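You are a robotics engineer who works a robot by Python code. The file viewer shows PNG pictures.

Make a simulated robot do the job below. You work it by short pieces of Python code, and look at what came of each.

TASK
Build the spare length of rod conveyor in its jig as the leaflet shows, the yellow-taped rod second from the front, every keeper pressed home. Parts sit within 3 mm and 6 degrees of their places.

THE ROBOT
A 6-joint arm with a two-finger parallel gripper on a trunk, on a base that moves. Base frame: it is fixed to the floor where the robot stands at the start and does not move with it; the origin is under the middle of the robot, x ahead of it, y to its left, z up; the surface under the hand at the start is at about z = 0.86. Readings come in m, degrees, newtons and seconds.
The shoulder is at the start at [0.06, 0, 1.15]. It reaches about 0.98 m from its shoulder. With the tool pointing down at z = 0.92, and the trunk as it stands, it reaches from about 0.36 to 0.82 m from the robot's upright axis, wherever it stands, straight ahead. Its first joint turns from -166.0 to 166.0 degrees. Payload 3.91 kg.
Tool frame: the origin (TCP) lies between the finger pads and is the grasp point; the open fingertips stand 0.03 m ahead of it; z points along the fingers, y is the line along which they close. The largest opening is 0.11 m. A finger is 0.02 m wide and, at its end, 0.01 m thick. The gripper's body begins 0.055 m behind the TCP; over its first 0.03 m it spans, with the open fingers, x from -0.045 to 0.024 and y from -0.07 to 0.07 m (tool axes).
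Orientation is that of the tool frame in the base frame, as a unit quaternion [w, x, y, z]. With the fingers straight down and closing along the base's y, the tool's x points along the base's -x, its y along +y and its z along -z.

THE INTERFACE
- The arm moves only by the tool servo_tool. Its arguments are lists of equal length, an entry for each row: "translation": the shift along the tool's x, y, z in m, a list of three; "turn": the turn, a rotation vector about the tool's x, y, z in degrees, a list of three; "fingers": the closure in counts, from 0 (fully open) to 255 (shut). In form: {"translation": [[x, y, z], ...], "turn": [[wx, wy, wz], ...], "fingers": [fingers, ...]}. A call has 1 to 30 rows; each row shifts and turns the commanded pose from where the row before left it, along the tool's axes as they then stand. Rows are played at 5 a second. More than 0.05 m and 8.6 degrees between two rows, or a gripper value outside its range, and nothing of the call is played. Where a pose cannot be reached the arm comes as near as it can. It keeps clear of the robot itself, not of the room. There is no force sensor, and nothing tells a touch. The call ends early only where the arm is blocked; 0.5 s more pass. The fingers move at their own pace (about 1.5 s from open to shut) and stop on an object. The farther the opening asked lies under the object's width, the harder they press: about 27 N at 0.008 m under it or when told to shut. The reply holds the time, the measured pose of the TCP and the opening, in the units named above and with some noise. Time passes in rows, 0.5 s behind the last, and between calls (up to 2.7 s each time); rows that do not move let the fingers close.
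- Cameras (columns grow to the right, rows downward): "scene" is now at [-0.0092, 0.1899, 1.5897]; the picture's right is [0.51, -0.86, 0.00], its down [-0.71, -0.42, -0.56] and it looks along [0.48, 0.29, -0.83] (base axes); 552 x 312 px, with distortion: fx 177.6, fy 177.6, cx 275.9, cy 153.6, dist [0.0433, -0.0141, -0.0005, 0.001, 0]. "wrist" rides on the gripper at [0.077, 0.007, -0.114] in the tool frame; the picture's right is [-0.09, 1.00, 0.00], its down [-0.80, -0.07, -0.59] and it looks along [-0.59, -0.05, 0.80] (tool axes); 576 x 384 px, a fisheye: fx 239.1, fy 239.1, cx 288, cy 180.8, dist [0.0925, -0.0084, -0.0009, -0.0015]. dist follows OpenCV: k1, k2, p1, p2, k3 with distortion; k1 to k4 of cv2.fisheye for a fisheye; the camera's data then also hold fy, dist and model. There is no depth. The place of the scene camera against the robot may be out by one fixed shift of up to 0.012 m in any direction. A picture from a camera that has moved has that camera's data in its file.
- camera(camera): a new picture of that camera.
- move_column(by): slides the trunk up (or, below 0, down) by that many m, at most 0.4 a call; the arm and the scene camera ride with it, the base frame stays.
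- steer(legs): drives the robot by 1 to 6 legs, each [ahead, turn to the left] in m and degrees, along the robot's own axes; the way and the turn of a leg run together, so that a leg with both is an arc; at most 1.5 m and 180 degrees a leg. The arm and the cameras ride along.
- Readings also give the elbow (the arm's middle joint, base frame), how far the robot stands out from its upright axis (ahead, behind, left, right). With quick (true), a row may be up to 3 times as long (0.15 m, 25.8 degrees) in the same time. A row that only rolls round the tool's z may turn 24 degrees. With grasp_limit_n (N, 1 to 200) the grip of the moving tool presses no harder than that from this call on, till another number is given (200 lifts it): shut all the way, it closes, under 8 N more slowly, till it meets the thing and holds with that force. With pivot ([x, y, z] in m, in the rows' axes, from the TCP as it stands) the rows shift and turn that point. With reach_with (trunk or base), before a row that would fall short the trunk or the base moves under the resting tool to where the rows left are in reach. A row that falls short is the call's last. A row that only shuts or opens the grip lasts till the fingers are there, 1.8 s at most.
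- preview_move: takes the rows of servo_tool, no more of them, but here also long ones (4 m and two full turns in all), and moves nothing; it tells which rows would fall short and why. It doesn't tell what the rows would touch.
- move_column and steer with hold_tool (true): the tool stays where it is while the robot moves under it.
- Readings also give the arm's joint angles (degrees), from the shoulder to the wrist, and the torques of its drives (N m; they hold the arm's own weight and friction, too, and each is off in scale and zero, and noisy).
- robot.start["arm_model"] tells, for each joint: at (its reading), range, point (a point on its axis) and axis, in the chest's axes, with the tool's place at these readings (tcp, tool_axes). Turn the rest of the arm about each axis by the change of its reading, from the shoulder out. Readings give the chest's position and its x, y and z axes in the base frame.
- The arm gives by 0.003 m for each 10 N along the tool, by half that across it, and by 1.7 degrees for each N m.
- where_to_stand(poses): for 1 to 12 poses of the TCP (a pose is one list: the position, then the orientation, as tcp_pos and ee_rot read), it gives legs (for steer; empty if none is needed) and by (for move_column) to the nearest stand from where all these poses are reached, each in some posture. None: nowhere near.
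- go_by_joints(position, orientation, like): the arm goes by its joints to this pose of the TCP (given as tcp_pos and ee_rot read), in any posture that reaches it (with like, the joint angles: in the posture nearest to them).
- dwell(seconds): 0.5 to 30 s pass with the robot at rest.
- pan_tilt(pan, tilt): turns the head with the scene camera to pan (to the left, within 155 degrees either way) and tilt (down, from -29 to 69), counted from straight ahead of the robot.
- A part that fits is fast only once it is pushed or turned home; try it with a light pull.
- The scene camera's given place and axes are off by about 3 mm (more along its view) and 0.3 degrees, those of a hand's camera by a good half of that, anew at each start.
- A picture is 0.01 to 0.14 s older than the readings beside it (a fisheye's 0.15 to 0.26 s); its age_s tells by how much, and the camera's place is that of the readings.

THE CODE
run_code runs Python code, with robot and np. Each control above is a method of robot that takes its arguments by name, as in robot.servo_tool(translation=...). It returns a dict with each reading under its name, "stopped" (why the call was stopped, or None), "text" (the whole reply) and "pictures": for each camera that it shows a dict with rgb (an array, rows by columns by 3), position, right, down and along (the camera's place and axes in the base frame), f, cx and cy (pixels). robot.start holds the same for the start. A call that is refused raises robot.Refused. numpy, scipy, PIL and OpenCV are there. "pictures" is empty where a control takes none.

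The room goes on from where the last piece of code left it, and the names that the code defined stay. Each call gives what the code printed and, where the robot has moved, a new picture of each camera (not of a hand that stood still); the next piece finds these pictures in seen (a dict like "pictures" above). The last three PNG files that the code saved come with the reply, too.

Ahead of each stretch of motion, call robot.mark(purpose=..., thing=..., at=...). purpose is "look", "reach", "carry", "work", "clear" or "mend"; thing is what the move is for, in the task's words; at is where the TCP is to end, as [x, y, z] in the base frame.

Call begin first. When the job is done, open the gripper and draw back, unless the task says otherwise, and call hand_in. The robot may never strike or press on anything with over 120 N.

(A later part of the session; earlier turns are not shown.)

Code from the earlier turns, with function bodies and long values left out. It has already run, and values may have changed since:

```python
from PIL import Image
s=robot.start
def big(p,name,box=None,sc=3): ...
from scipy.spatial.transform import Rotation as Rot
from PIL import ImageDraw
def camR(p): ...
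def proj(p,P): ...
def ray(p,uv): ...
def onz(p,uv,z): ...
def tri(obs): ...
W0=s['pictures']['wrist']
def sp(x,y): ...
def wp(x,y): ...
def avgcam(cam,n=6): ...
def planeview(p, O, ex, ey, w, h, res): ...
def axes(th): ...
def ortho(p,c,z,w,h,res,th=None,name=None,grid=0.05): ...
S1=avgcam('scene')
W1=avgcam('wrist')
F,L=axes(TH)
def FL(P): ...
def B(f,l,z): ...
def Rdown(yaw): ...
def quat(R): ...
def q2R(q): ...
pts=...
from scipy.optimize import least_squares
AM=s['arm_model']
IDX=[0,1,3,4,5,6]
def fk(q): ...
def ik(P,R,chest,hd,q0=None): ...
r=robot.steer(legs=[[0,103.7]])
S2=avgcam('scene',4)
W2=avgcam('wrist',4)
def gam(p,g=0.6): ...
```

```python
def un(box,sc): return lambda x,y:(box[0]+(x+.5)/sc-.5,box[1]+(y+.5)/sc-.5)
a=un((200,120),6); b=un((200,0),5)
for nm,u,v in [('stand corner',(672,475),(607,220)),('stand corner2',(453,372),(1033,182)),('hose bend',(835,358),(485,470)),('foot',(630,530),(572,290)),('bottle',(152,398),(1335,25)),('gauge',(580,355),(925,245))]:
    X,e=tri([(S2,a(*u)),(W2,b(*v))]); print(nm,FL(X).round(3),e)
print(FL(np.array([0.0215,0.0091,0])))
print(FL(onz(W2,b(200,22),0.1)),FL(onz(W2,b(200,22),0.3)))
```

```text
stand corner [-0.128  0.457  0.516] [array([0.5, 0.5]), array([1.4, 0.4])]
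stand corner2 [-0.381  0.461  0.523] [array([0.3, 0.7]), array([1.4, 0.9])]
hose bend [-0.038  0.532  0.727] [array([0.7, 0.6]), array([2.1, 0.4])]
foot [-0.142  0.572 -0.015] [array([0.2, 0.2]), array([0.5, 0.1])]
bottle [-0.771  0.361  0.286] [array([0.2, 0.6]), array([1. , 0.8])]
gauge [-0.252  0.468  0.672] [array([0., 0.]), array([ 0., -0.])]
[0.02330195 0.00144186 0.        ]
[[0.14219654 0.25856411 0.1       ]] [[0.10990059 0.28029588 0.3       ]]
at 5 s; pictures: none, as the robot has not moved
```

```python
r=robot.steer(legs=[[0.155,0],[0.015,-74]])
print(r['text'])
print(FL(np.array(r['chest position'])))
```

```text
clock: 10.9
tcp_pos: [0.3265, 0.5056, 1.1294]
ee_rot: [0.0, -0.259, 0.966, 0.0]
finger_gap: 0.1101
joint angles: [-13.8, 8.4, 0.0, 121.4, 0.0, 50.3, 13.8]
joint torques: [0.69, -11.64, 0.12, -6.68, -0.15, 0.31, 0.04]
elbow: [0.1066, 0.2945, 1.5368]
trunk travel left (down, up): [-0.575, 0.035]
robot x, y, heading: [-0.0157, 0.1908, 29.7]
stands out: [0.506, 0.26, 0.276, 0.263]
chest position: [-0.0175, 0.1961, 1.1495]
chest axes: [[0.8661, 0.4998, 0.0001], [-0.4998, 0.8661, -0.0001], [-0.0002, 0.0001, 1.0]]
head pan, tilt: [30.7, 55.7]
[0.0486304  0.19077878 1.1495    ]
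at 11 s; pictures: scene, wrist
```

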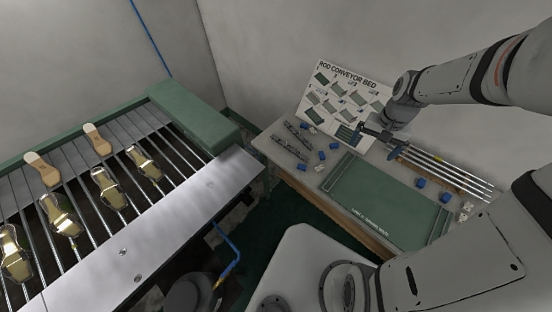

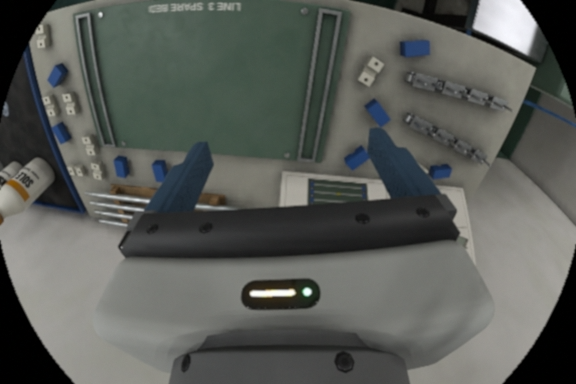

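```python
S3=avgcam('scene',4); W3=avgcam('wrist',8)
ps=[robot.camera(camera='wrist') for _ in range(5)]
print(ps[0].keys(), ps[0]['text'])
for q in ps: print(q['pictures']['wrist']['position'],q['pictures']['wrist']['along'])
def orthoFL(p,f0,f1,l0,l1,z,res,name=None,step=0.05,marks=()):
    O=B(f1,l1,z)
    im=planeview(p,O,-L,-F,l1-l0,f1-f0,res)
    I=Image.fromarray(im); d=ImageDraw.Draw(I)
    if step:
        for f in np.arange(np.ceil(f0/step),np.floor(f1/step)+1)*step:
            y=(f1-f)/res; d.line([(0,y),(12,y)],fill=(255,255,0)); d.text((14,y-5),'%.3f'%f,fill=(255,255,0))
        for l in np.arange(np.ceil(l0/step),np.floor(l1/step)+1)*step:
            x=(l1-l)/res; d.line([(x,0),(x,12)],fill=(255,255,0)); d.text((x-12,14),'%.3f'%l,fill=(255,255,0))
    for f,l in marks:
        x=(l1-l)/res;y=(f1-f)/res; d.line([(x-5,y),(x+5,y)],fill=(255,0,0)); d.line([(x,y-5),(x,y+5)],fill=(255,0,0))
    if name: I.save(name)
    return im
orthoFL(W3,0.33,0.72,-0.15,0.9,0.855,0.0007,'a.png')
big(W3,'b.png',(330,20,530,190),7)
big(W3,'c.png',(60,0,360,180),5)
```

```text
dict_keys(['stopped', 'text', 'taken', 'pictures']) taken
[0.2564 0.4737 1.2417] [ 0.5392  0.2491 -0.8045]
[0.2564 0.4737 1.2417] [ 0.5392  0.2491 -0.8045]
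[0.2564 0.4737 1.2417] [ 0.5392  0.2491 -0.8045]
[0.2564 0.4737 1.2417] [ 0.5392  0.2491 -0.8045]
[0.2564 0.4737 1.2417] [ 0.5392  0.2491 -0.8045]
at 11 s; pictures: a.png, b.png, c.png
```

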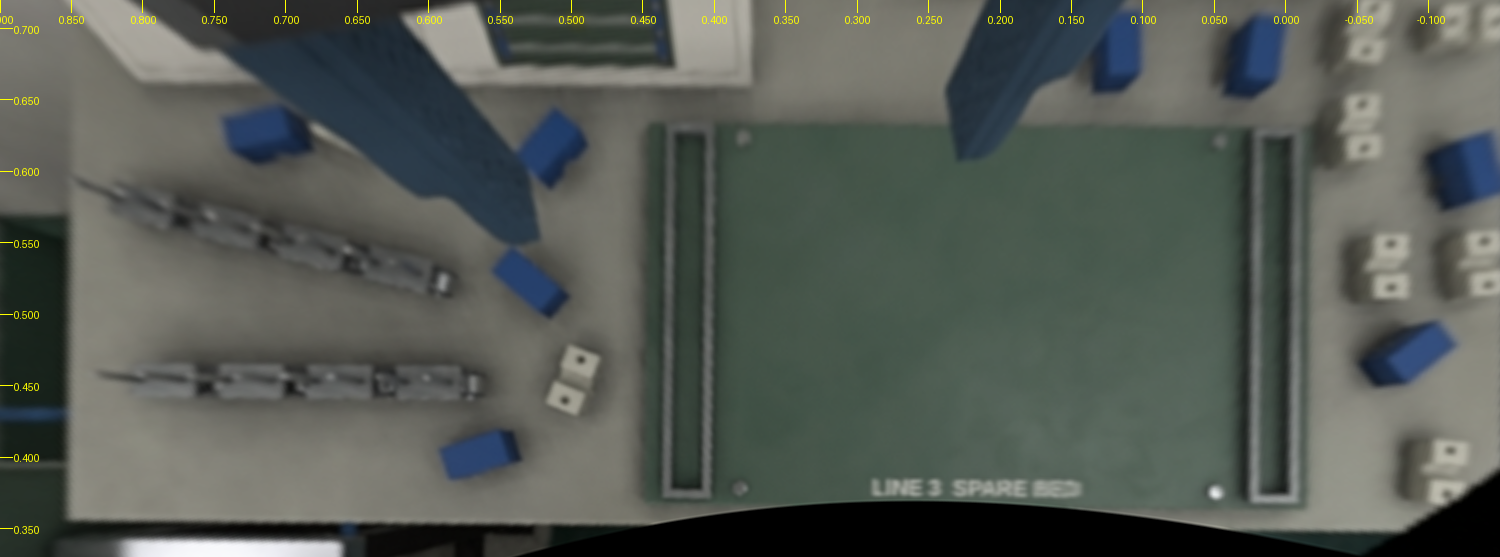

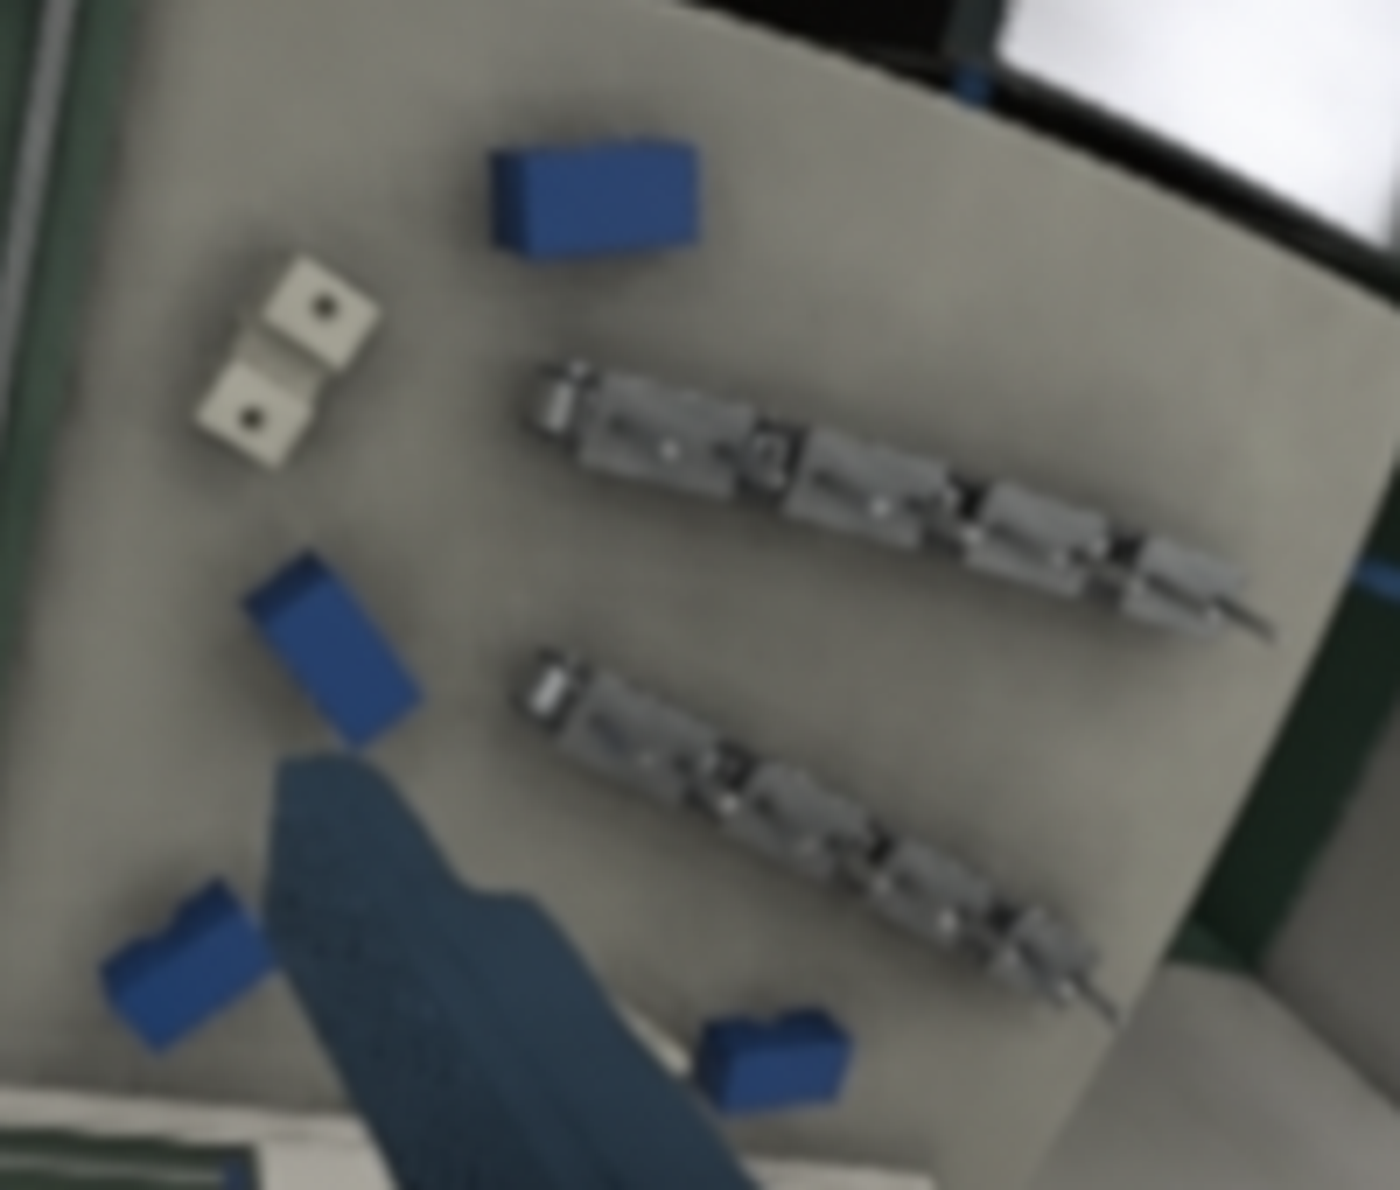

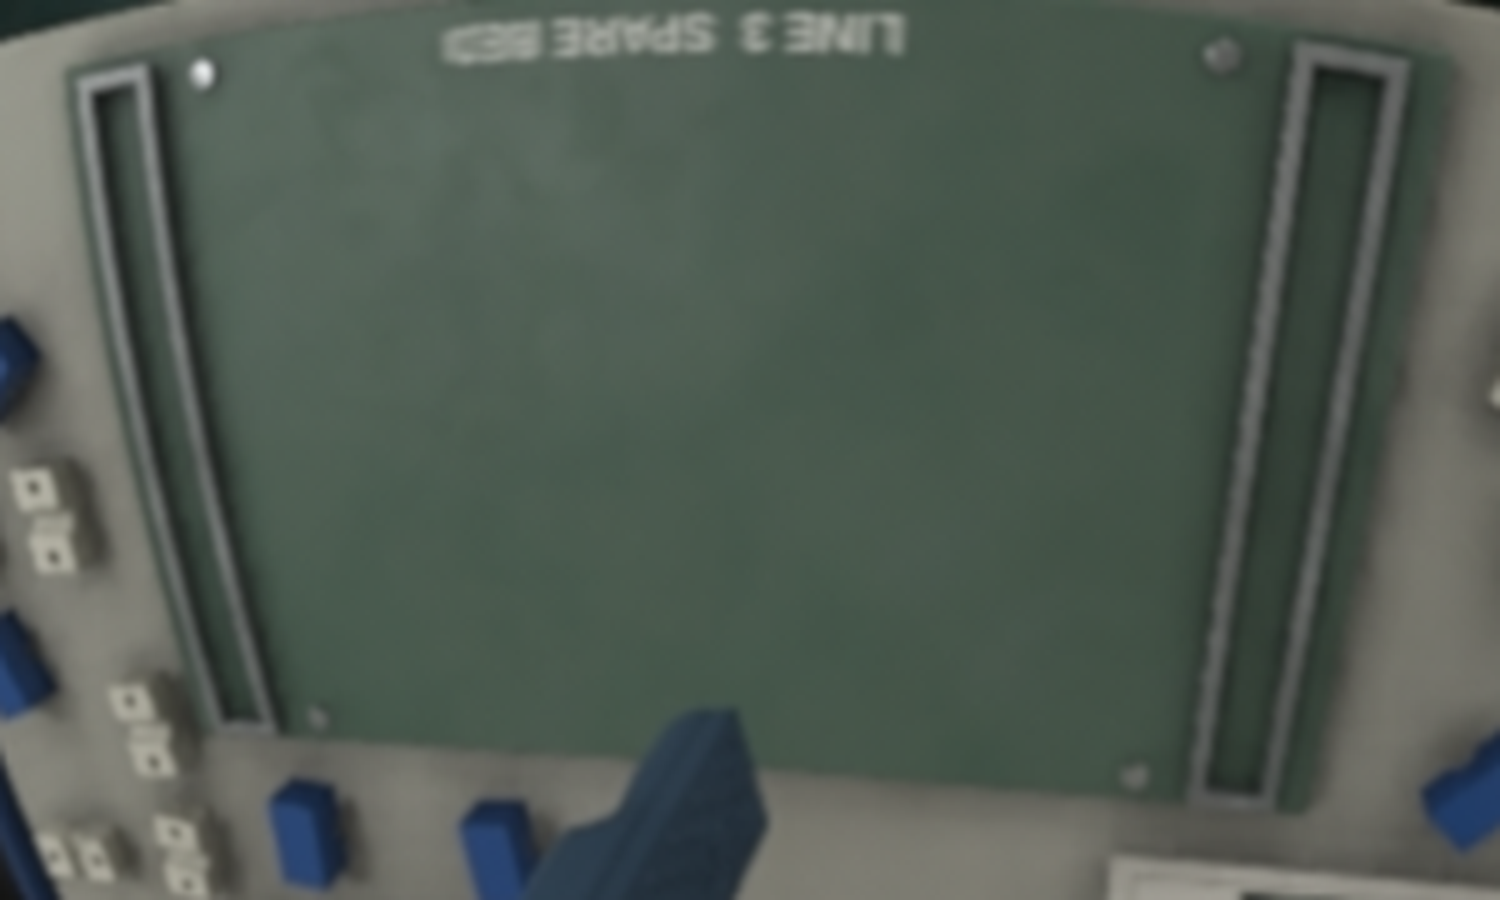

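```python
print(W1['position'],W2['position'],W3['position'])
big(S3,'a.png',(270,45,410,185),9)
big(gam(W2,0.8),'b.png',(0,60,160,320),5)
big(W1,'c.png',(280,0,576,200),5)
```

```text
[0.3767 0.1022 1.2408] [-0.1669  0.3469  1.2419] [0.2564 0.4737 1.2417]
at 11 s; pictures: a.png, b.png, c.png
```

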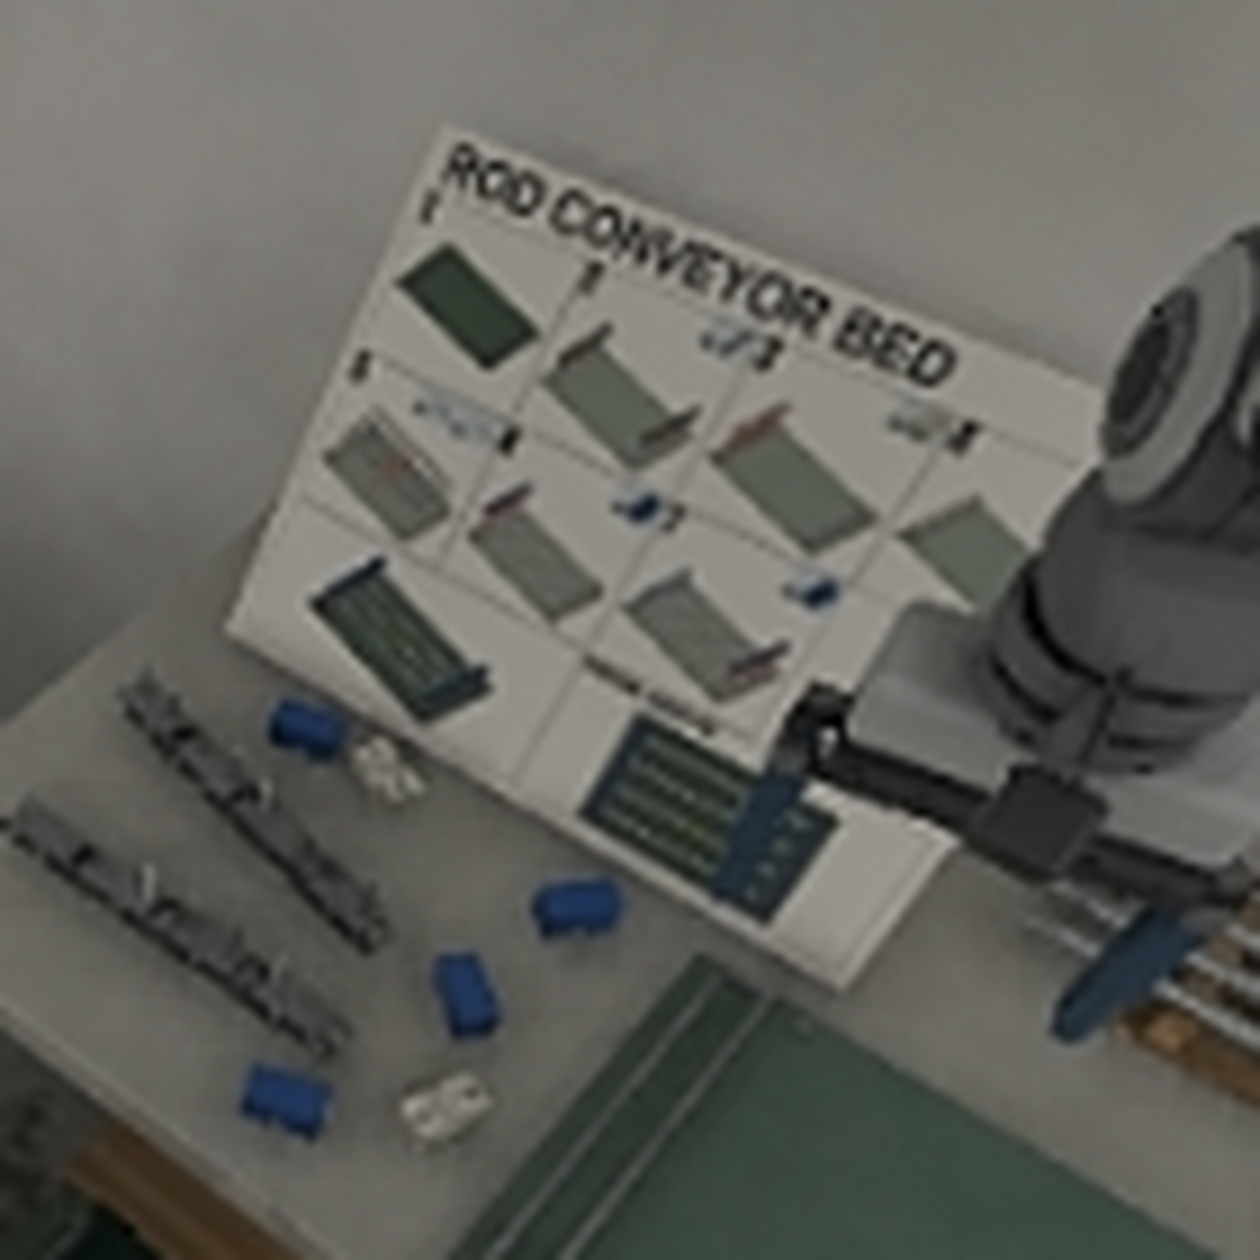

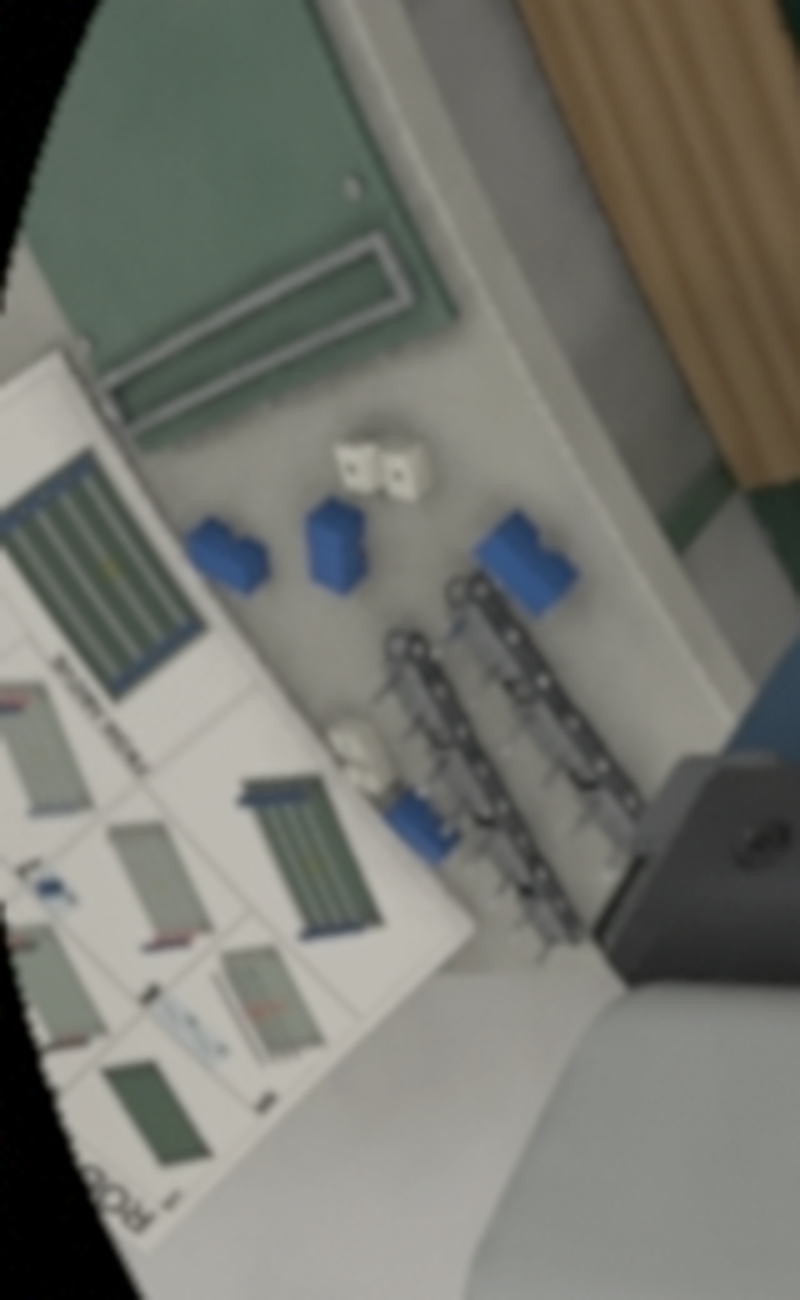

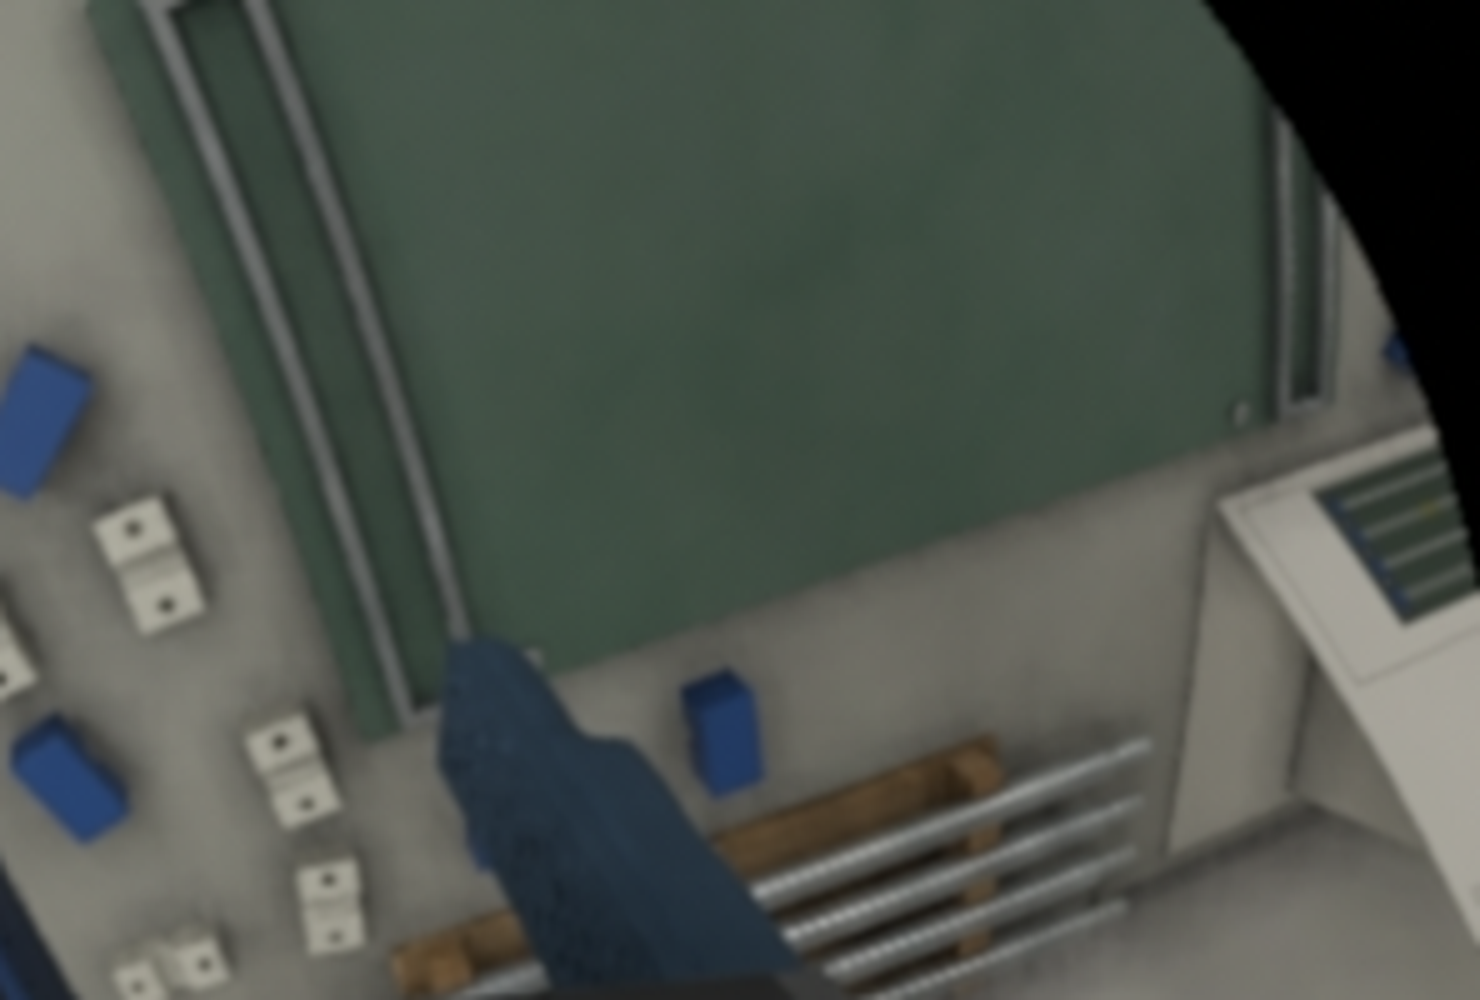

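```python
a3=un((270,45),9); b2=un((0,60),5); c1=un((280,0),5); c3=un((60,0),5); b3=un((330,20),7); c0=un((175,55),14)
def T(nm,obs):
    X,e=tri(obs); print(nm,FL(X).round(4),[list(map(float,x)) for x in e]); return X
T('leaf TL',[(S1,c0(75,85)),(S3,a3(443,125)),(W2,b2(148,1248))])
T('leaf BL',[(S1,c0(183,945)),(S3,a3(225,628)),(W2,b2(475,927))])
T('leaf BR',[(S1,c0(1215,1108)),(S3,a3(843,992)),(W2,b2(62,350)),(W1,c1(1218,500)),(W3,c3(1110,857))])
T('bolt FL',[(W2,b2(353,188)),(W3,c3(1222,55))])
T('bolt BL',[(W1,c1(1242,412)),(W3,c3(1135,776))])
T('hole',[(W1,c1(133,528)),(W3,c3(34,488))])
T('hole',[(W1,c1(167,605)),(W3,c3(54,556))])
T('hole',[(W1,c1(280,742)),(W3,c3(130,702))])
T('hole',[(W1,c1(306,803)),(W3,c3(152,761))])
T('holeL',[(W2,b2(398,475)),(W3,b3(324,306))])
T('holeL',[(W2,b2(352,467)),(W3,b3(251,417))])
T('slot corner',[(W2,b2(383,230)),(W3,c3(1295,41))])
T('slot corner',[(W2,b2(417,302)),(W3,c3(1410,60))])
T('plate corner',[(W2,b2(457,320)),(W3,c3(1452,56))])
```

```text
leaf TL [0.8023 0.7952 1.1248] [[1.0, 0.2], [0.5, 0.4], [1.4, 2.1]]
leaf BL [0.6459 0.7925 0.873 ] [[0.6, -0.1], [0.6, 0.5], [1.3, 1.9]]
leaf BR [0.6548 0.377  0.8617] [[0.9, -0.1], [0.2, 0.0], [0.3, 0.3], [0.5, -0.4], [1.8, -0.6]]
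bolt FL [0.3793 0.3814 0.8701] [[0.0, -0.1], [0.0, 0.0]]
bolt BL [0.6152 0.3795 0.8692] [[0.0, 0.1], [0.0, -0.1]]
hole [ 0.5136 -0.0535  0.8722] [[0.0, 0.2], [0.1, -0.2]]
hole [ 0.5424 -0.0534  0.8721] [[-0.0, 0.1], [0.0, -0.1]]
hole [ 0.6066 -0.0354  0.8727] [[0.0, 0.3], [0.1, -0.3]]
hole [ 0.6347 -0.0344  0.8727] [[0.0, 0.3], [0.1, -0.3]]
holeL [0.4379 0.4974 0.8743] [[0.0, 0.0], [-0.1, -0.0]]
holeL [0.4649 0.4871 0.8734] [[0.0, -0.0], [-0.0, 0.0]]
slot corner [0.373  0.4011 0.8714] [[-0.0, -0.1], [0.1, 0.1]]
slot corner [0.3733 0.4328 0.8726] [[0.1, 0.2], [-0.3, -0.0]]
plate corner [0.3693 0.4471 0.8617] [[0.1, 0.0], [-0.1, 0.0]]
at 11 s; pictures: none, as the robot has not moved
```

```python
from scipy.spatial.transform import Slerp
THD=19.4
def RB(yaw,pitch=0,roll=0):
    # yaw in the bench frame; pitch>0 swings the fingers toward tool -x; roll about tool x
    return Rdown(THD+yaw)@Rot.from_euler('y',-pitch,degrees=True).as_matrix()@Rot.from_euler('x',roll,degrees=True).as_matrix()
def ang(Ra,Rb): return np.degrees(Rot.from_matrix(Ra.T@Rb).magnitude())
def cnt(gap): return float(np.clip(255*(1-gap/0.11),0,255))
ST={'p':np.array([0.3265,0.5053,1.1283]),'R':Rdown(30.0),'g':0.0}
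LOG=[]
def plan(wps,st=None,vmax=0.045,wmax=8.2,acc=0.016,vend=0.006):
    """wps: dicts p,R,g(counts),r(corner radius),v(max step on the leg to it)."""
    st=st or ST
    K=[dict(p=st['p'],R=st['R'],g=st['g'],r=0)]
    for w in wps:
        k=dict(K[-1]); k['r']=0; k['v']=vmax; k.update(w); k['p']=np.array(k['p'],float); K.append(k)
    R0=K[0]['R']
    # dense path
    D=[]
    def mix(a,b,t):
        rv=Rot.from_matrix(a['R'].T@b['R']).as_rotvec()
        return dict(p=a['p']*(1-t)+b['p']*t,R=a['R']@Rot.from_rotvec(rv*t).as_matrix(),g=a['g']*(1-t)+b['g']*t,v=b.get('v',vmax))
    n=len(K); cut=[[0,0] for _ in range(n)]
    Ls=[np.linalg.norm(K[i+1]['p']-K[i]['p'])+1e-9 for i in range(n-1)]
    for i in range(1,n-1):
        cut[i]=[min(K[i]['r']/Ls[i-1],0.5),min(K[i]['r']/Ls[i],0.5)]
    for i in range(n-1):
        t0=cut[i][1]; t1=1-cut[i+1][0]
        for t in np.linspace(t0,t1,60): D.append(mix(K[i],K[i+1],t))
        if i+1<n-1 and K[i+1]['r']>0:
            A=mix(K[i],K[i+1],t1); C=mix(K[i+1],K[i+2],cut[i+1][1])
            for t in np.linspace(0,1,40):
                m=mix(mix(A,K[i+1],t),mix(K[i+1],C,t),t); m['v']=K[i+1]['v']*(1-t)+K[i+2]['v']*t; D.append(m)
    ds=np.array([max(np.linalg.norm(D[i+1]['p']-D[i]['p']),ang(D[i]['R'],D[i+1]['R'])/wmax*vmax) for i in range(len(D)-1)])
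    keep=np.r_[True,ds>1e-9]; Dl=D[-1]; D=[d for d,k in zip(D,keep) if k]; ds=ds[ds>1e-9]
    if len(ds)==0: return [Dl]
    v=np.array([d['v'] for d in D]); v[0]=min(v[0],0.008); v[-1]=min(v[-1],vend)
    for i in range(1,len(v)): v[i]=min(v[i],np.sqrt(v[i-1]**2+2*acc*ds[i-1]))
    for i in range(len(v)-2,-1,-1): v[i]=min(v[i],np.sqrt(v[i+1]**2+2*acc*ds[i]))
    t=np.r_[0,np.cumsum(ds/((v[1:]+v[:-1])/2))]; N=int(np.ceil(t[-1])); out=[]
    for k in range(1,N+1):
        tt=t[-1]*k/N; i=min(np.searchsorted(t,tt,side='right')-1,len(D)-2)
        out.append(mix(D[i],D[i+1],min(1,(tt-t[i])/(t[i+1]-t[i]))))
    out[-1]=Dl
    return out
def rows(path,st=None):
    st=st or ST; p,R=st['p'],st['R']; tr=[];tu=[];g=[]
    for d in path:
        tr.append([float(x) for x in R.T@(d['p']-p)]); tu.append([float(x) for x in np.degrees(Rot.from_matrix(R.T@d['R']).as_rotvec())]); g.append(int(round(d['g']))); p,R=d['p'],d['R']
    return dict(translation=tr,turn=tu,fingers=g)
def report(r):
    P=np.array(r['tcp_pos']); Rm=q2R(r['ee_rot'])
    e=FL(P-ST['p'])*1000; rv=np.degrees(Rot.from_matrix(Rm@ST['R'].T).as_rotvec())
    print('t',r['clock'],'cmd',FL(ST['p']).round(4),'meas-cmd mm',e.round(1),'rot',FL(rv).round(2),'gap',r['finger_gap'],'stopped',r['stopped'])
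    print('   q',r['joint angles'],'tau',r['joint torques'],'chest',FL(np.array(r['chest position'])).round(4))
def play(path,**kw):
    global last
    nb=int(np.ceil(len(path)/30)); 
    for j in range(nb):
        ch=path[j*30:(j+1)*30]
        r=robot.servo_tool(**rows(ch),**kw); last=r
        ST.update(p=ch[-1]['p'].copy(),R=ch[-1]['R'].copy(),g=ch[-1]['g'])
        LOG.append(dict(p=ST['p'].copy(),R=ST['R'].copy(),r={k:v for k,v in r.items() if k!='pictures'},cam={k:v for k,v in r['pictures'].get('wrist',{}).items() if k!='rgb'}))
        report(r)
        if r['stopped']: print(r['text']); raise RuntimeError('stopped')
    return r
def go(wps,**kw):
    pk={k:kw.pop(k) for k in list(kw) if k in('vmax','wmax','acc','vend')}
    return play(plan(wps,**pk),**kw)
def prev(wps,**pk):
    path=plan(wps,**pk); print(len(path),'rows'); print(robot.preview_move(**rows(path[:30]))['text'])
def mark(purpose,thing,P): robot.mark(purpose=purpose,thing=thing,at=[round(float(v),4) for v in P])
wp=[dict(p=B(0.57,0.585,1.17),R=RB(0,35))]
print(RB(0,35)[:,2]@F)
prev(wp)
```

```text
0.573576436351046
8 rows
every row is in reach
at 11 s; pictures: scene, wrist
```

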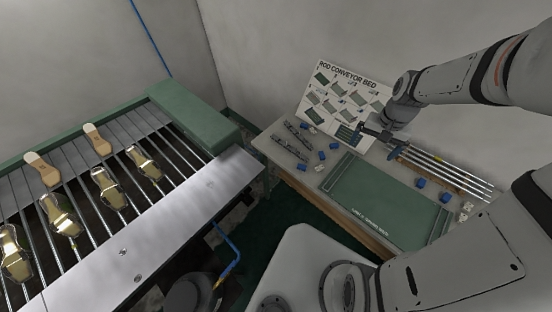

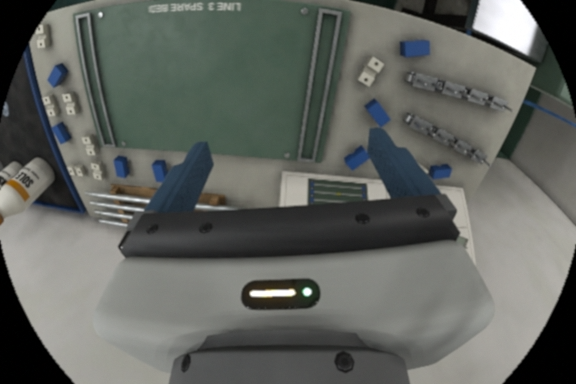

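```python
mark('look','leaflet',wp[0]['p'])
r=go(wp)
W4=avgcam('wrist',8)
up=np.array([0.15,0.265]); up/=np.linalg.norm(up); U=F*up[0]+np.array([0,0,up[1]])
im=planeview(W4,B(0.802,0.805,1.128)+0.01*U,-L,-U,0.44,0.33,0.0003); Image.fromarray(im).save('a.png')
print(W4['position'],FL(W4['position']))
```

```text
t 12.8 cmd [0.57  0.585 1.17 ] meas-cmd mm [ 0.3  0.8 -0.6] rot [-0.    0.04  0.16] gap 0.1101 stopped None
   q [-37.3, 22.0, 0.0, 101.0, -41.6, 39.8, 76.6] tau [0.59, -18.01, 0.27, -7.39, -0.53, 0.09, 0.11] chest [0.0489 0.1908 1.1496]
[0.2202 0.7047 1.2176] [0.44177158 0.59154713 1.2176    ]
at 13 s; pictures: scene, wrist, a.png
```

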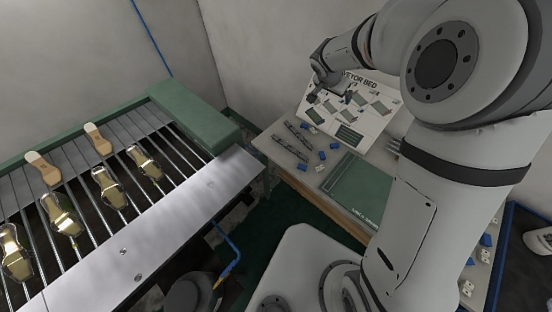

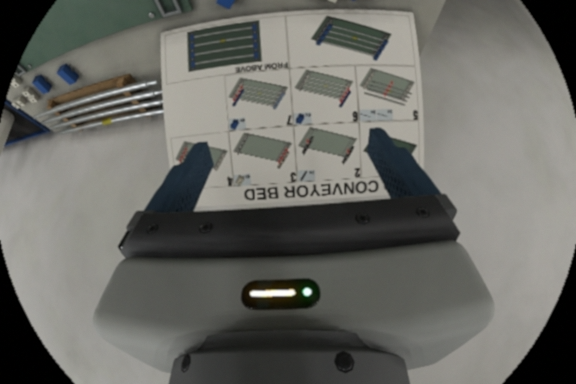

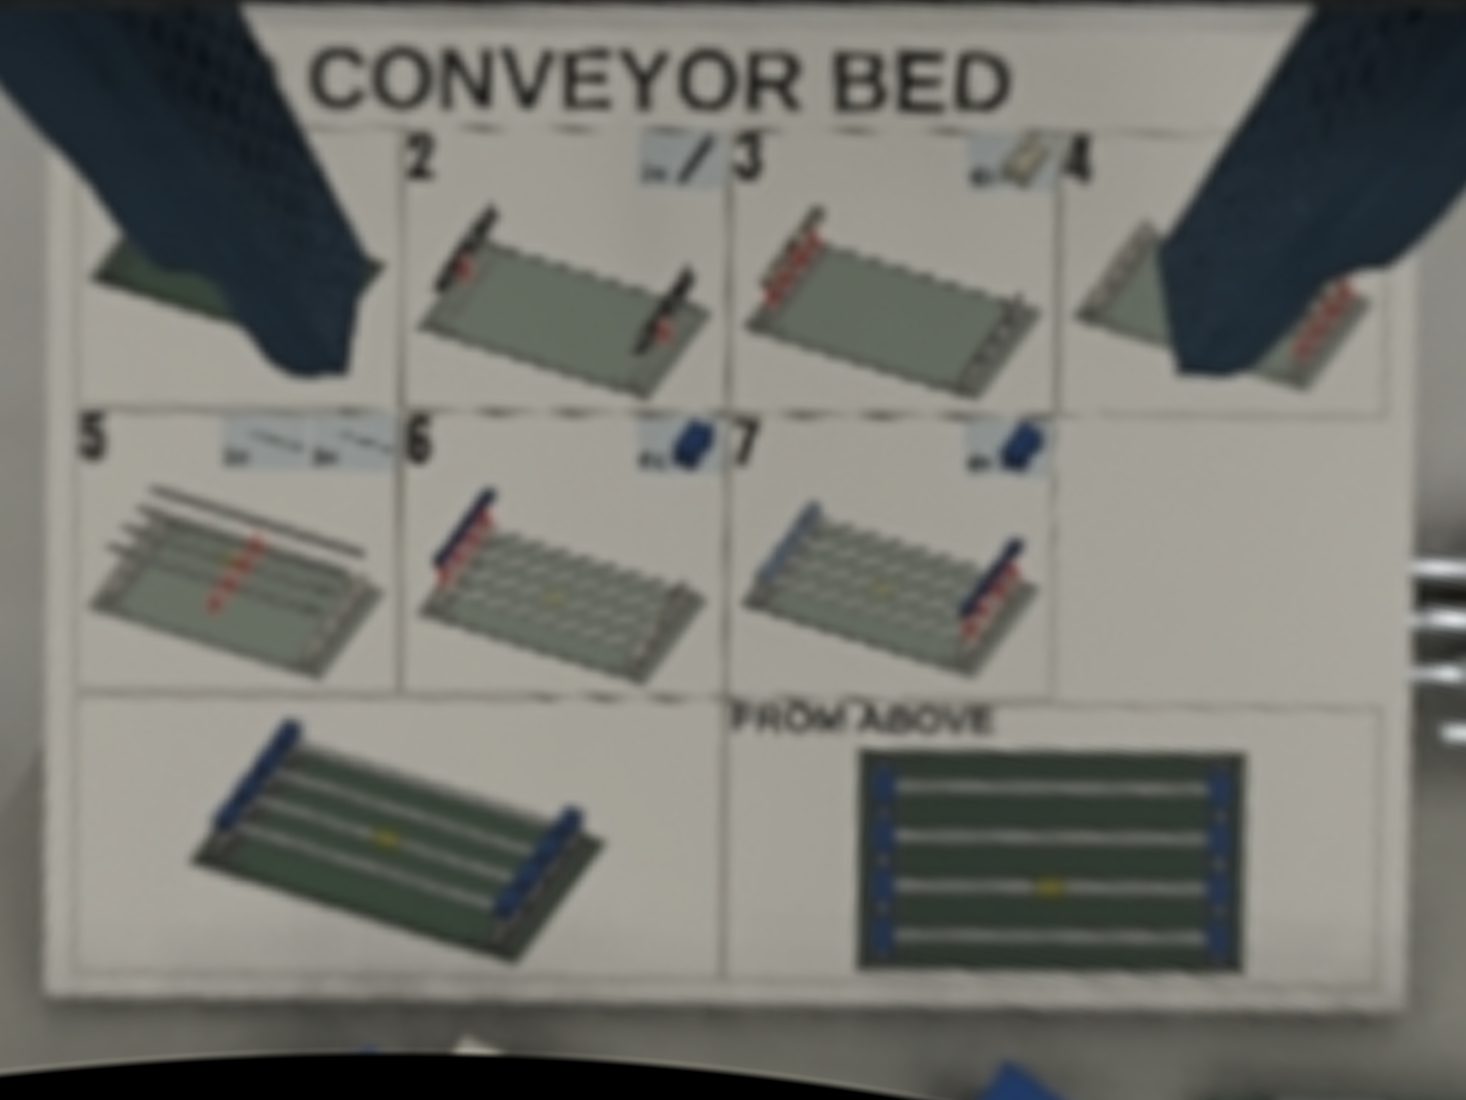

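```python
mark('reach','first side chain',B(0.452,0.675,0.885))
r=go([dict(p=B(0.455,0.61,1.19),R=RB(90),g=cnt(0.06))])
r=robot.move_column(by=-0.14); ST['p']=ST['p']+np.array([0,0,-0.14]); report(r)
W5=avgcam('wrist',8); print(FL(W5['position']))
orthoFL(W5,0.36,0.68,0.47,0.86,0.88,0.0003,'a.png',step=0.02)
big(W5,'b.png',(170,0,400,210),5)
```

```text
t 16.5 cmd [0.455 0.61  1.19 ] meas-cmd mm [0.2 0.5 0.1] rot [-0.2   0.28  0.07] gap 0.0603 stopped None
   q [-38.9, 21.7, 0.0, 91.8, 0.1, 66.7, -40.5] tau [0.73, -17.73, 0.11, -7.81, -0.09, 0.26, 0.08] chest [0.0489 0.1907 1.1495]
t 18.8 cmd [0.455 0.61  1.05 ] meas-cmd mm [-0.4  0.6  0.1] rot [-0.2   0.28  0.07] gap 0.0603 stopped None
   q [-38.9, 21.8, 0.0, 92.1, 0.1, 66.3, -40.5] tau [0.81, -16.99, 0.17, -7.62, -0.12, 0.22, 0.06] chest [0.0482 0.1896 1.0123]
[0.45009908 0.53390849 1.1625    ]
at 19 s; pictures: scene, wrist, a.png, b.png
```

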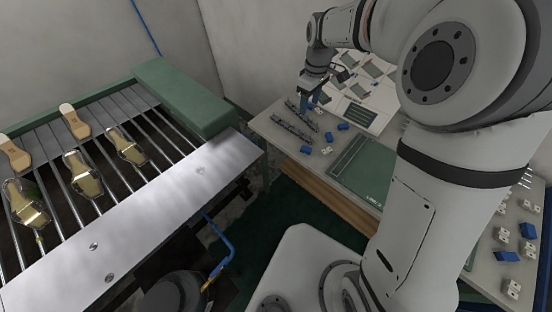

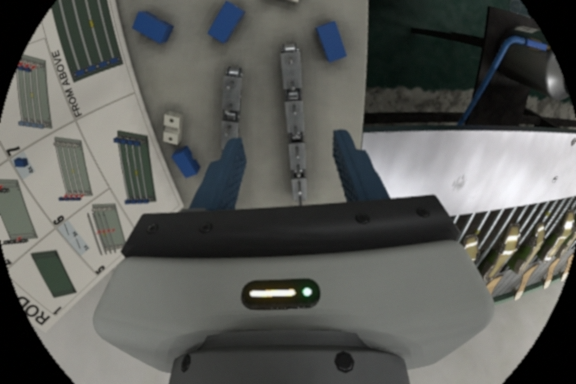

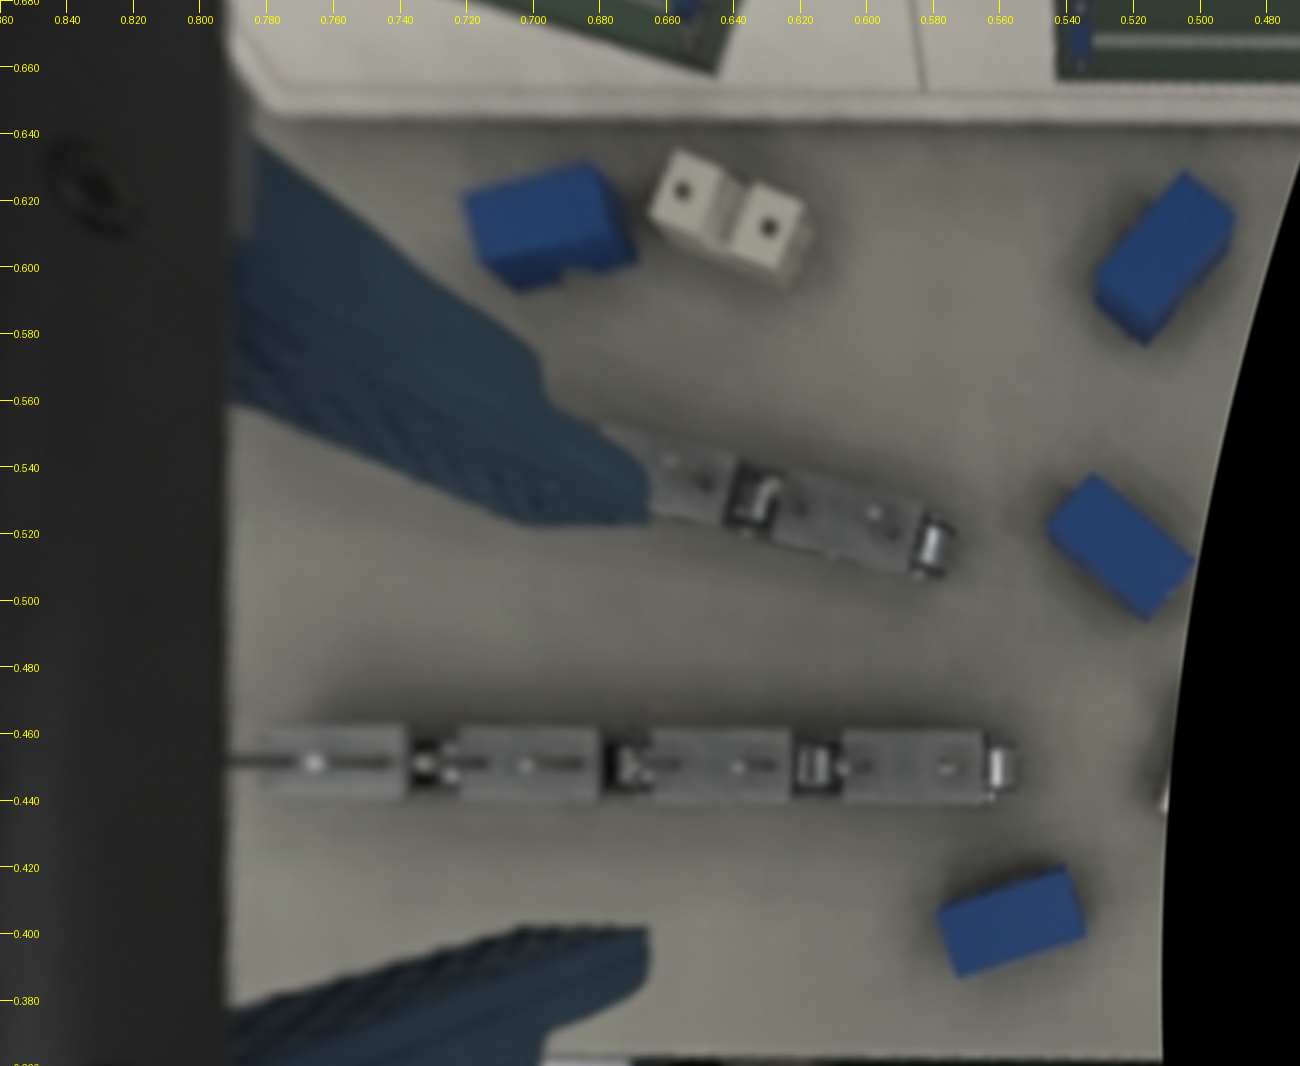

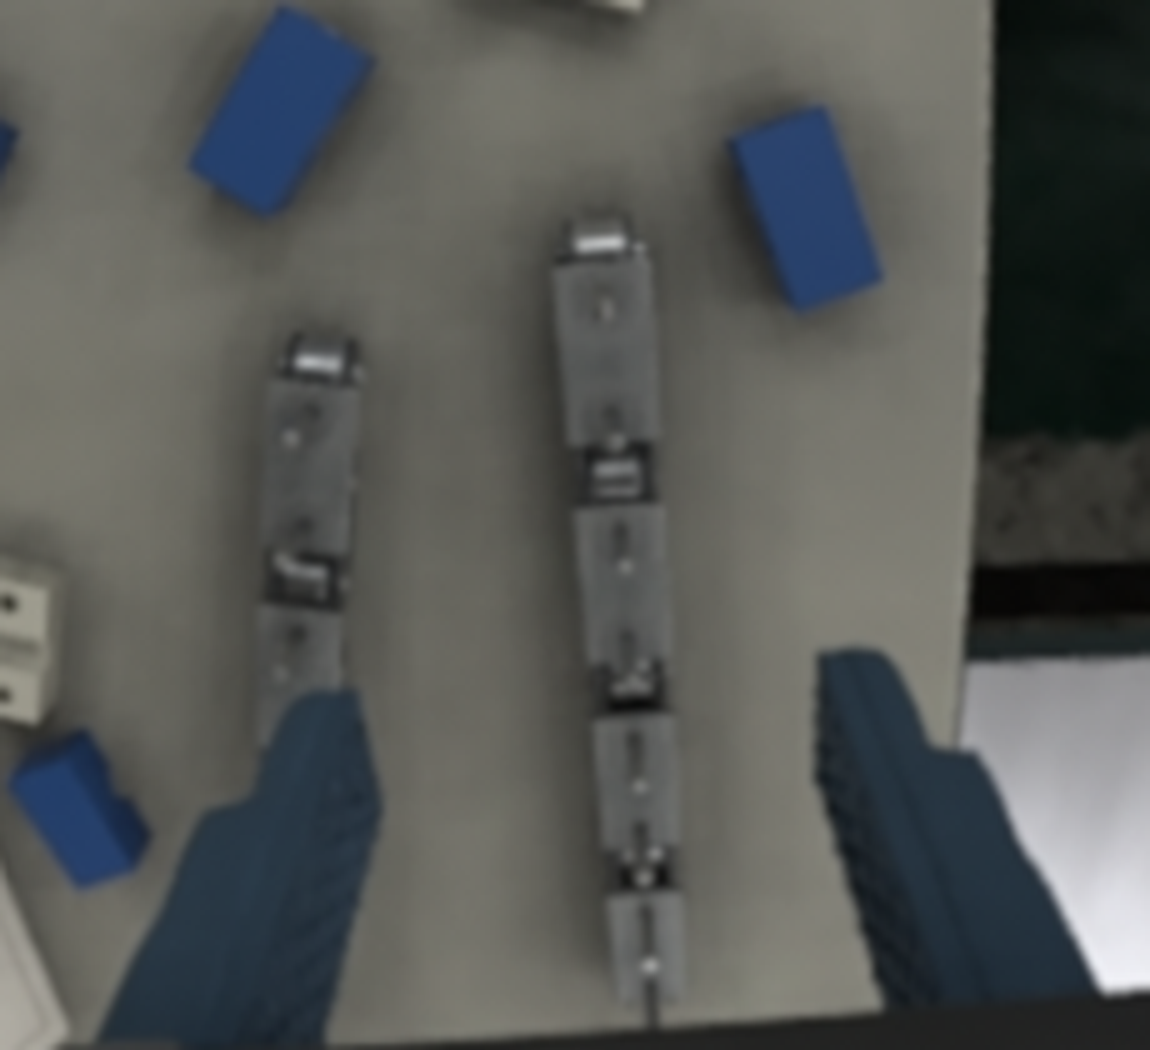

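```python
for e in LOG:
    c=e['cam']; r=e['r']
    if c:
        Rm=q2R(r['ee_rot']); print(Rm.T@(c['position']-np.array(r['tcp_pos'])), e['R'].T@(c['position']-e['p']), c['position'])
print(W4['position'],W5['position'],seen['wrist']['position'])
RCT=Rdown(0).T@camR(W0); print(RCT)
for p in (W1,W2,W3,W4,W5): 
    Rt=camR(p)@RCT.T; print(FL(Rt[:,0]).round(4),FL(Rt[:,2]).round(4))
print(s['ee_rot'], np.array(AM['tool_axes']))
TC=np.array([0.077,0.006,-0.113])
def toolcam(p):
    q=dict(p); q['position']=TC.copy(); q['right'],q['down'],q['along']=RCT.T; return q
big(gam(W5,0.55),'a.png',(180,115,400,215),7)
big(gam(W4,0.55),'b.png',(130,115,450,215),5)
```

```text
[0.2202 0.7047 1.2176] [0.2472 0.6531 1.1625] [0.2472 0.6531 1.1625]
[[-0.088  -0.8013 -0.5918]
 [ 0.9961 -0.0709 -0.0523]
 [ 0.     -0.5941  0.8044]]
[-0.9432  0.3323 -0.    ] [ 0.e+00  1.e-04 -1.e+00]
[-0.0978 -0.9952 -0.0016] [-8.0e-04  1.6e-03 -1.0e+00]
[-9.831e-01 -1.832e-01  2.000e-04] [-0.     -0.0015 -1.0001]
[-8.195e-01  2.000e-04 -5.733e-01] [ 5.732e-01  8.000e-04 -8.194e-01]
[ 2.3e-03 -1.0e+00 -2.0e-04] [-0.0035  0.     -1.    ]
[0.0, 0.0, 1.0, -0.001] [[-1.e+00 -1.e-04 -2.e-04]
 [-1.e-04  1.e+00  0.e+00]
 [ 2.e-04  0.e+00 -1.e+00]]
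at 19 s; pictures: a.png, b.png
```

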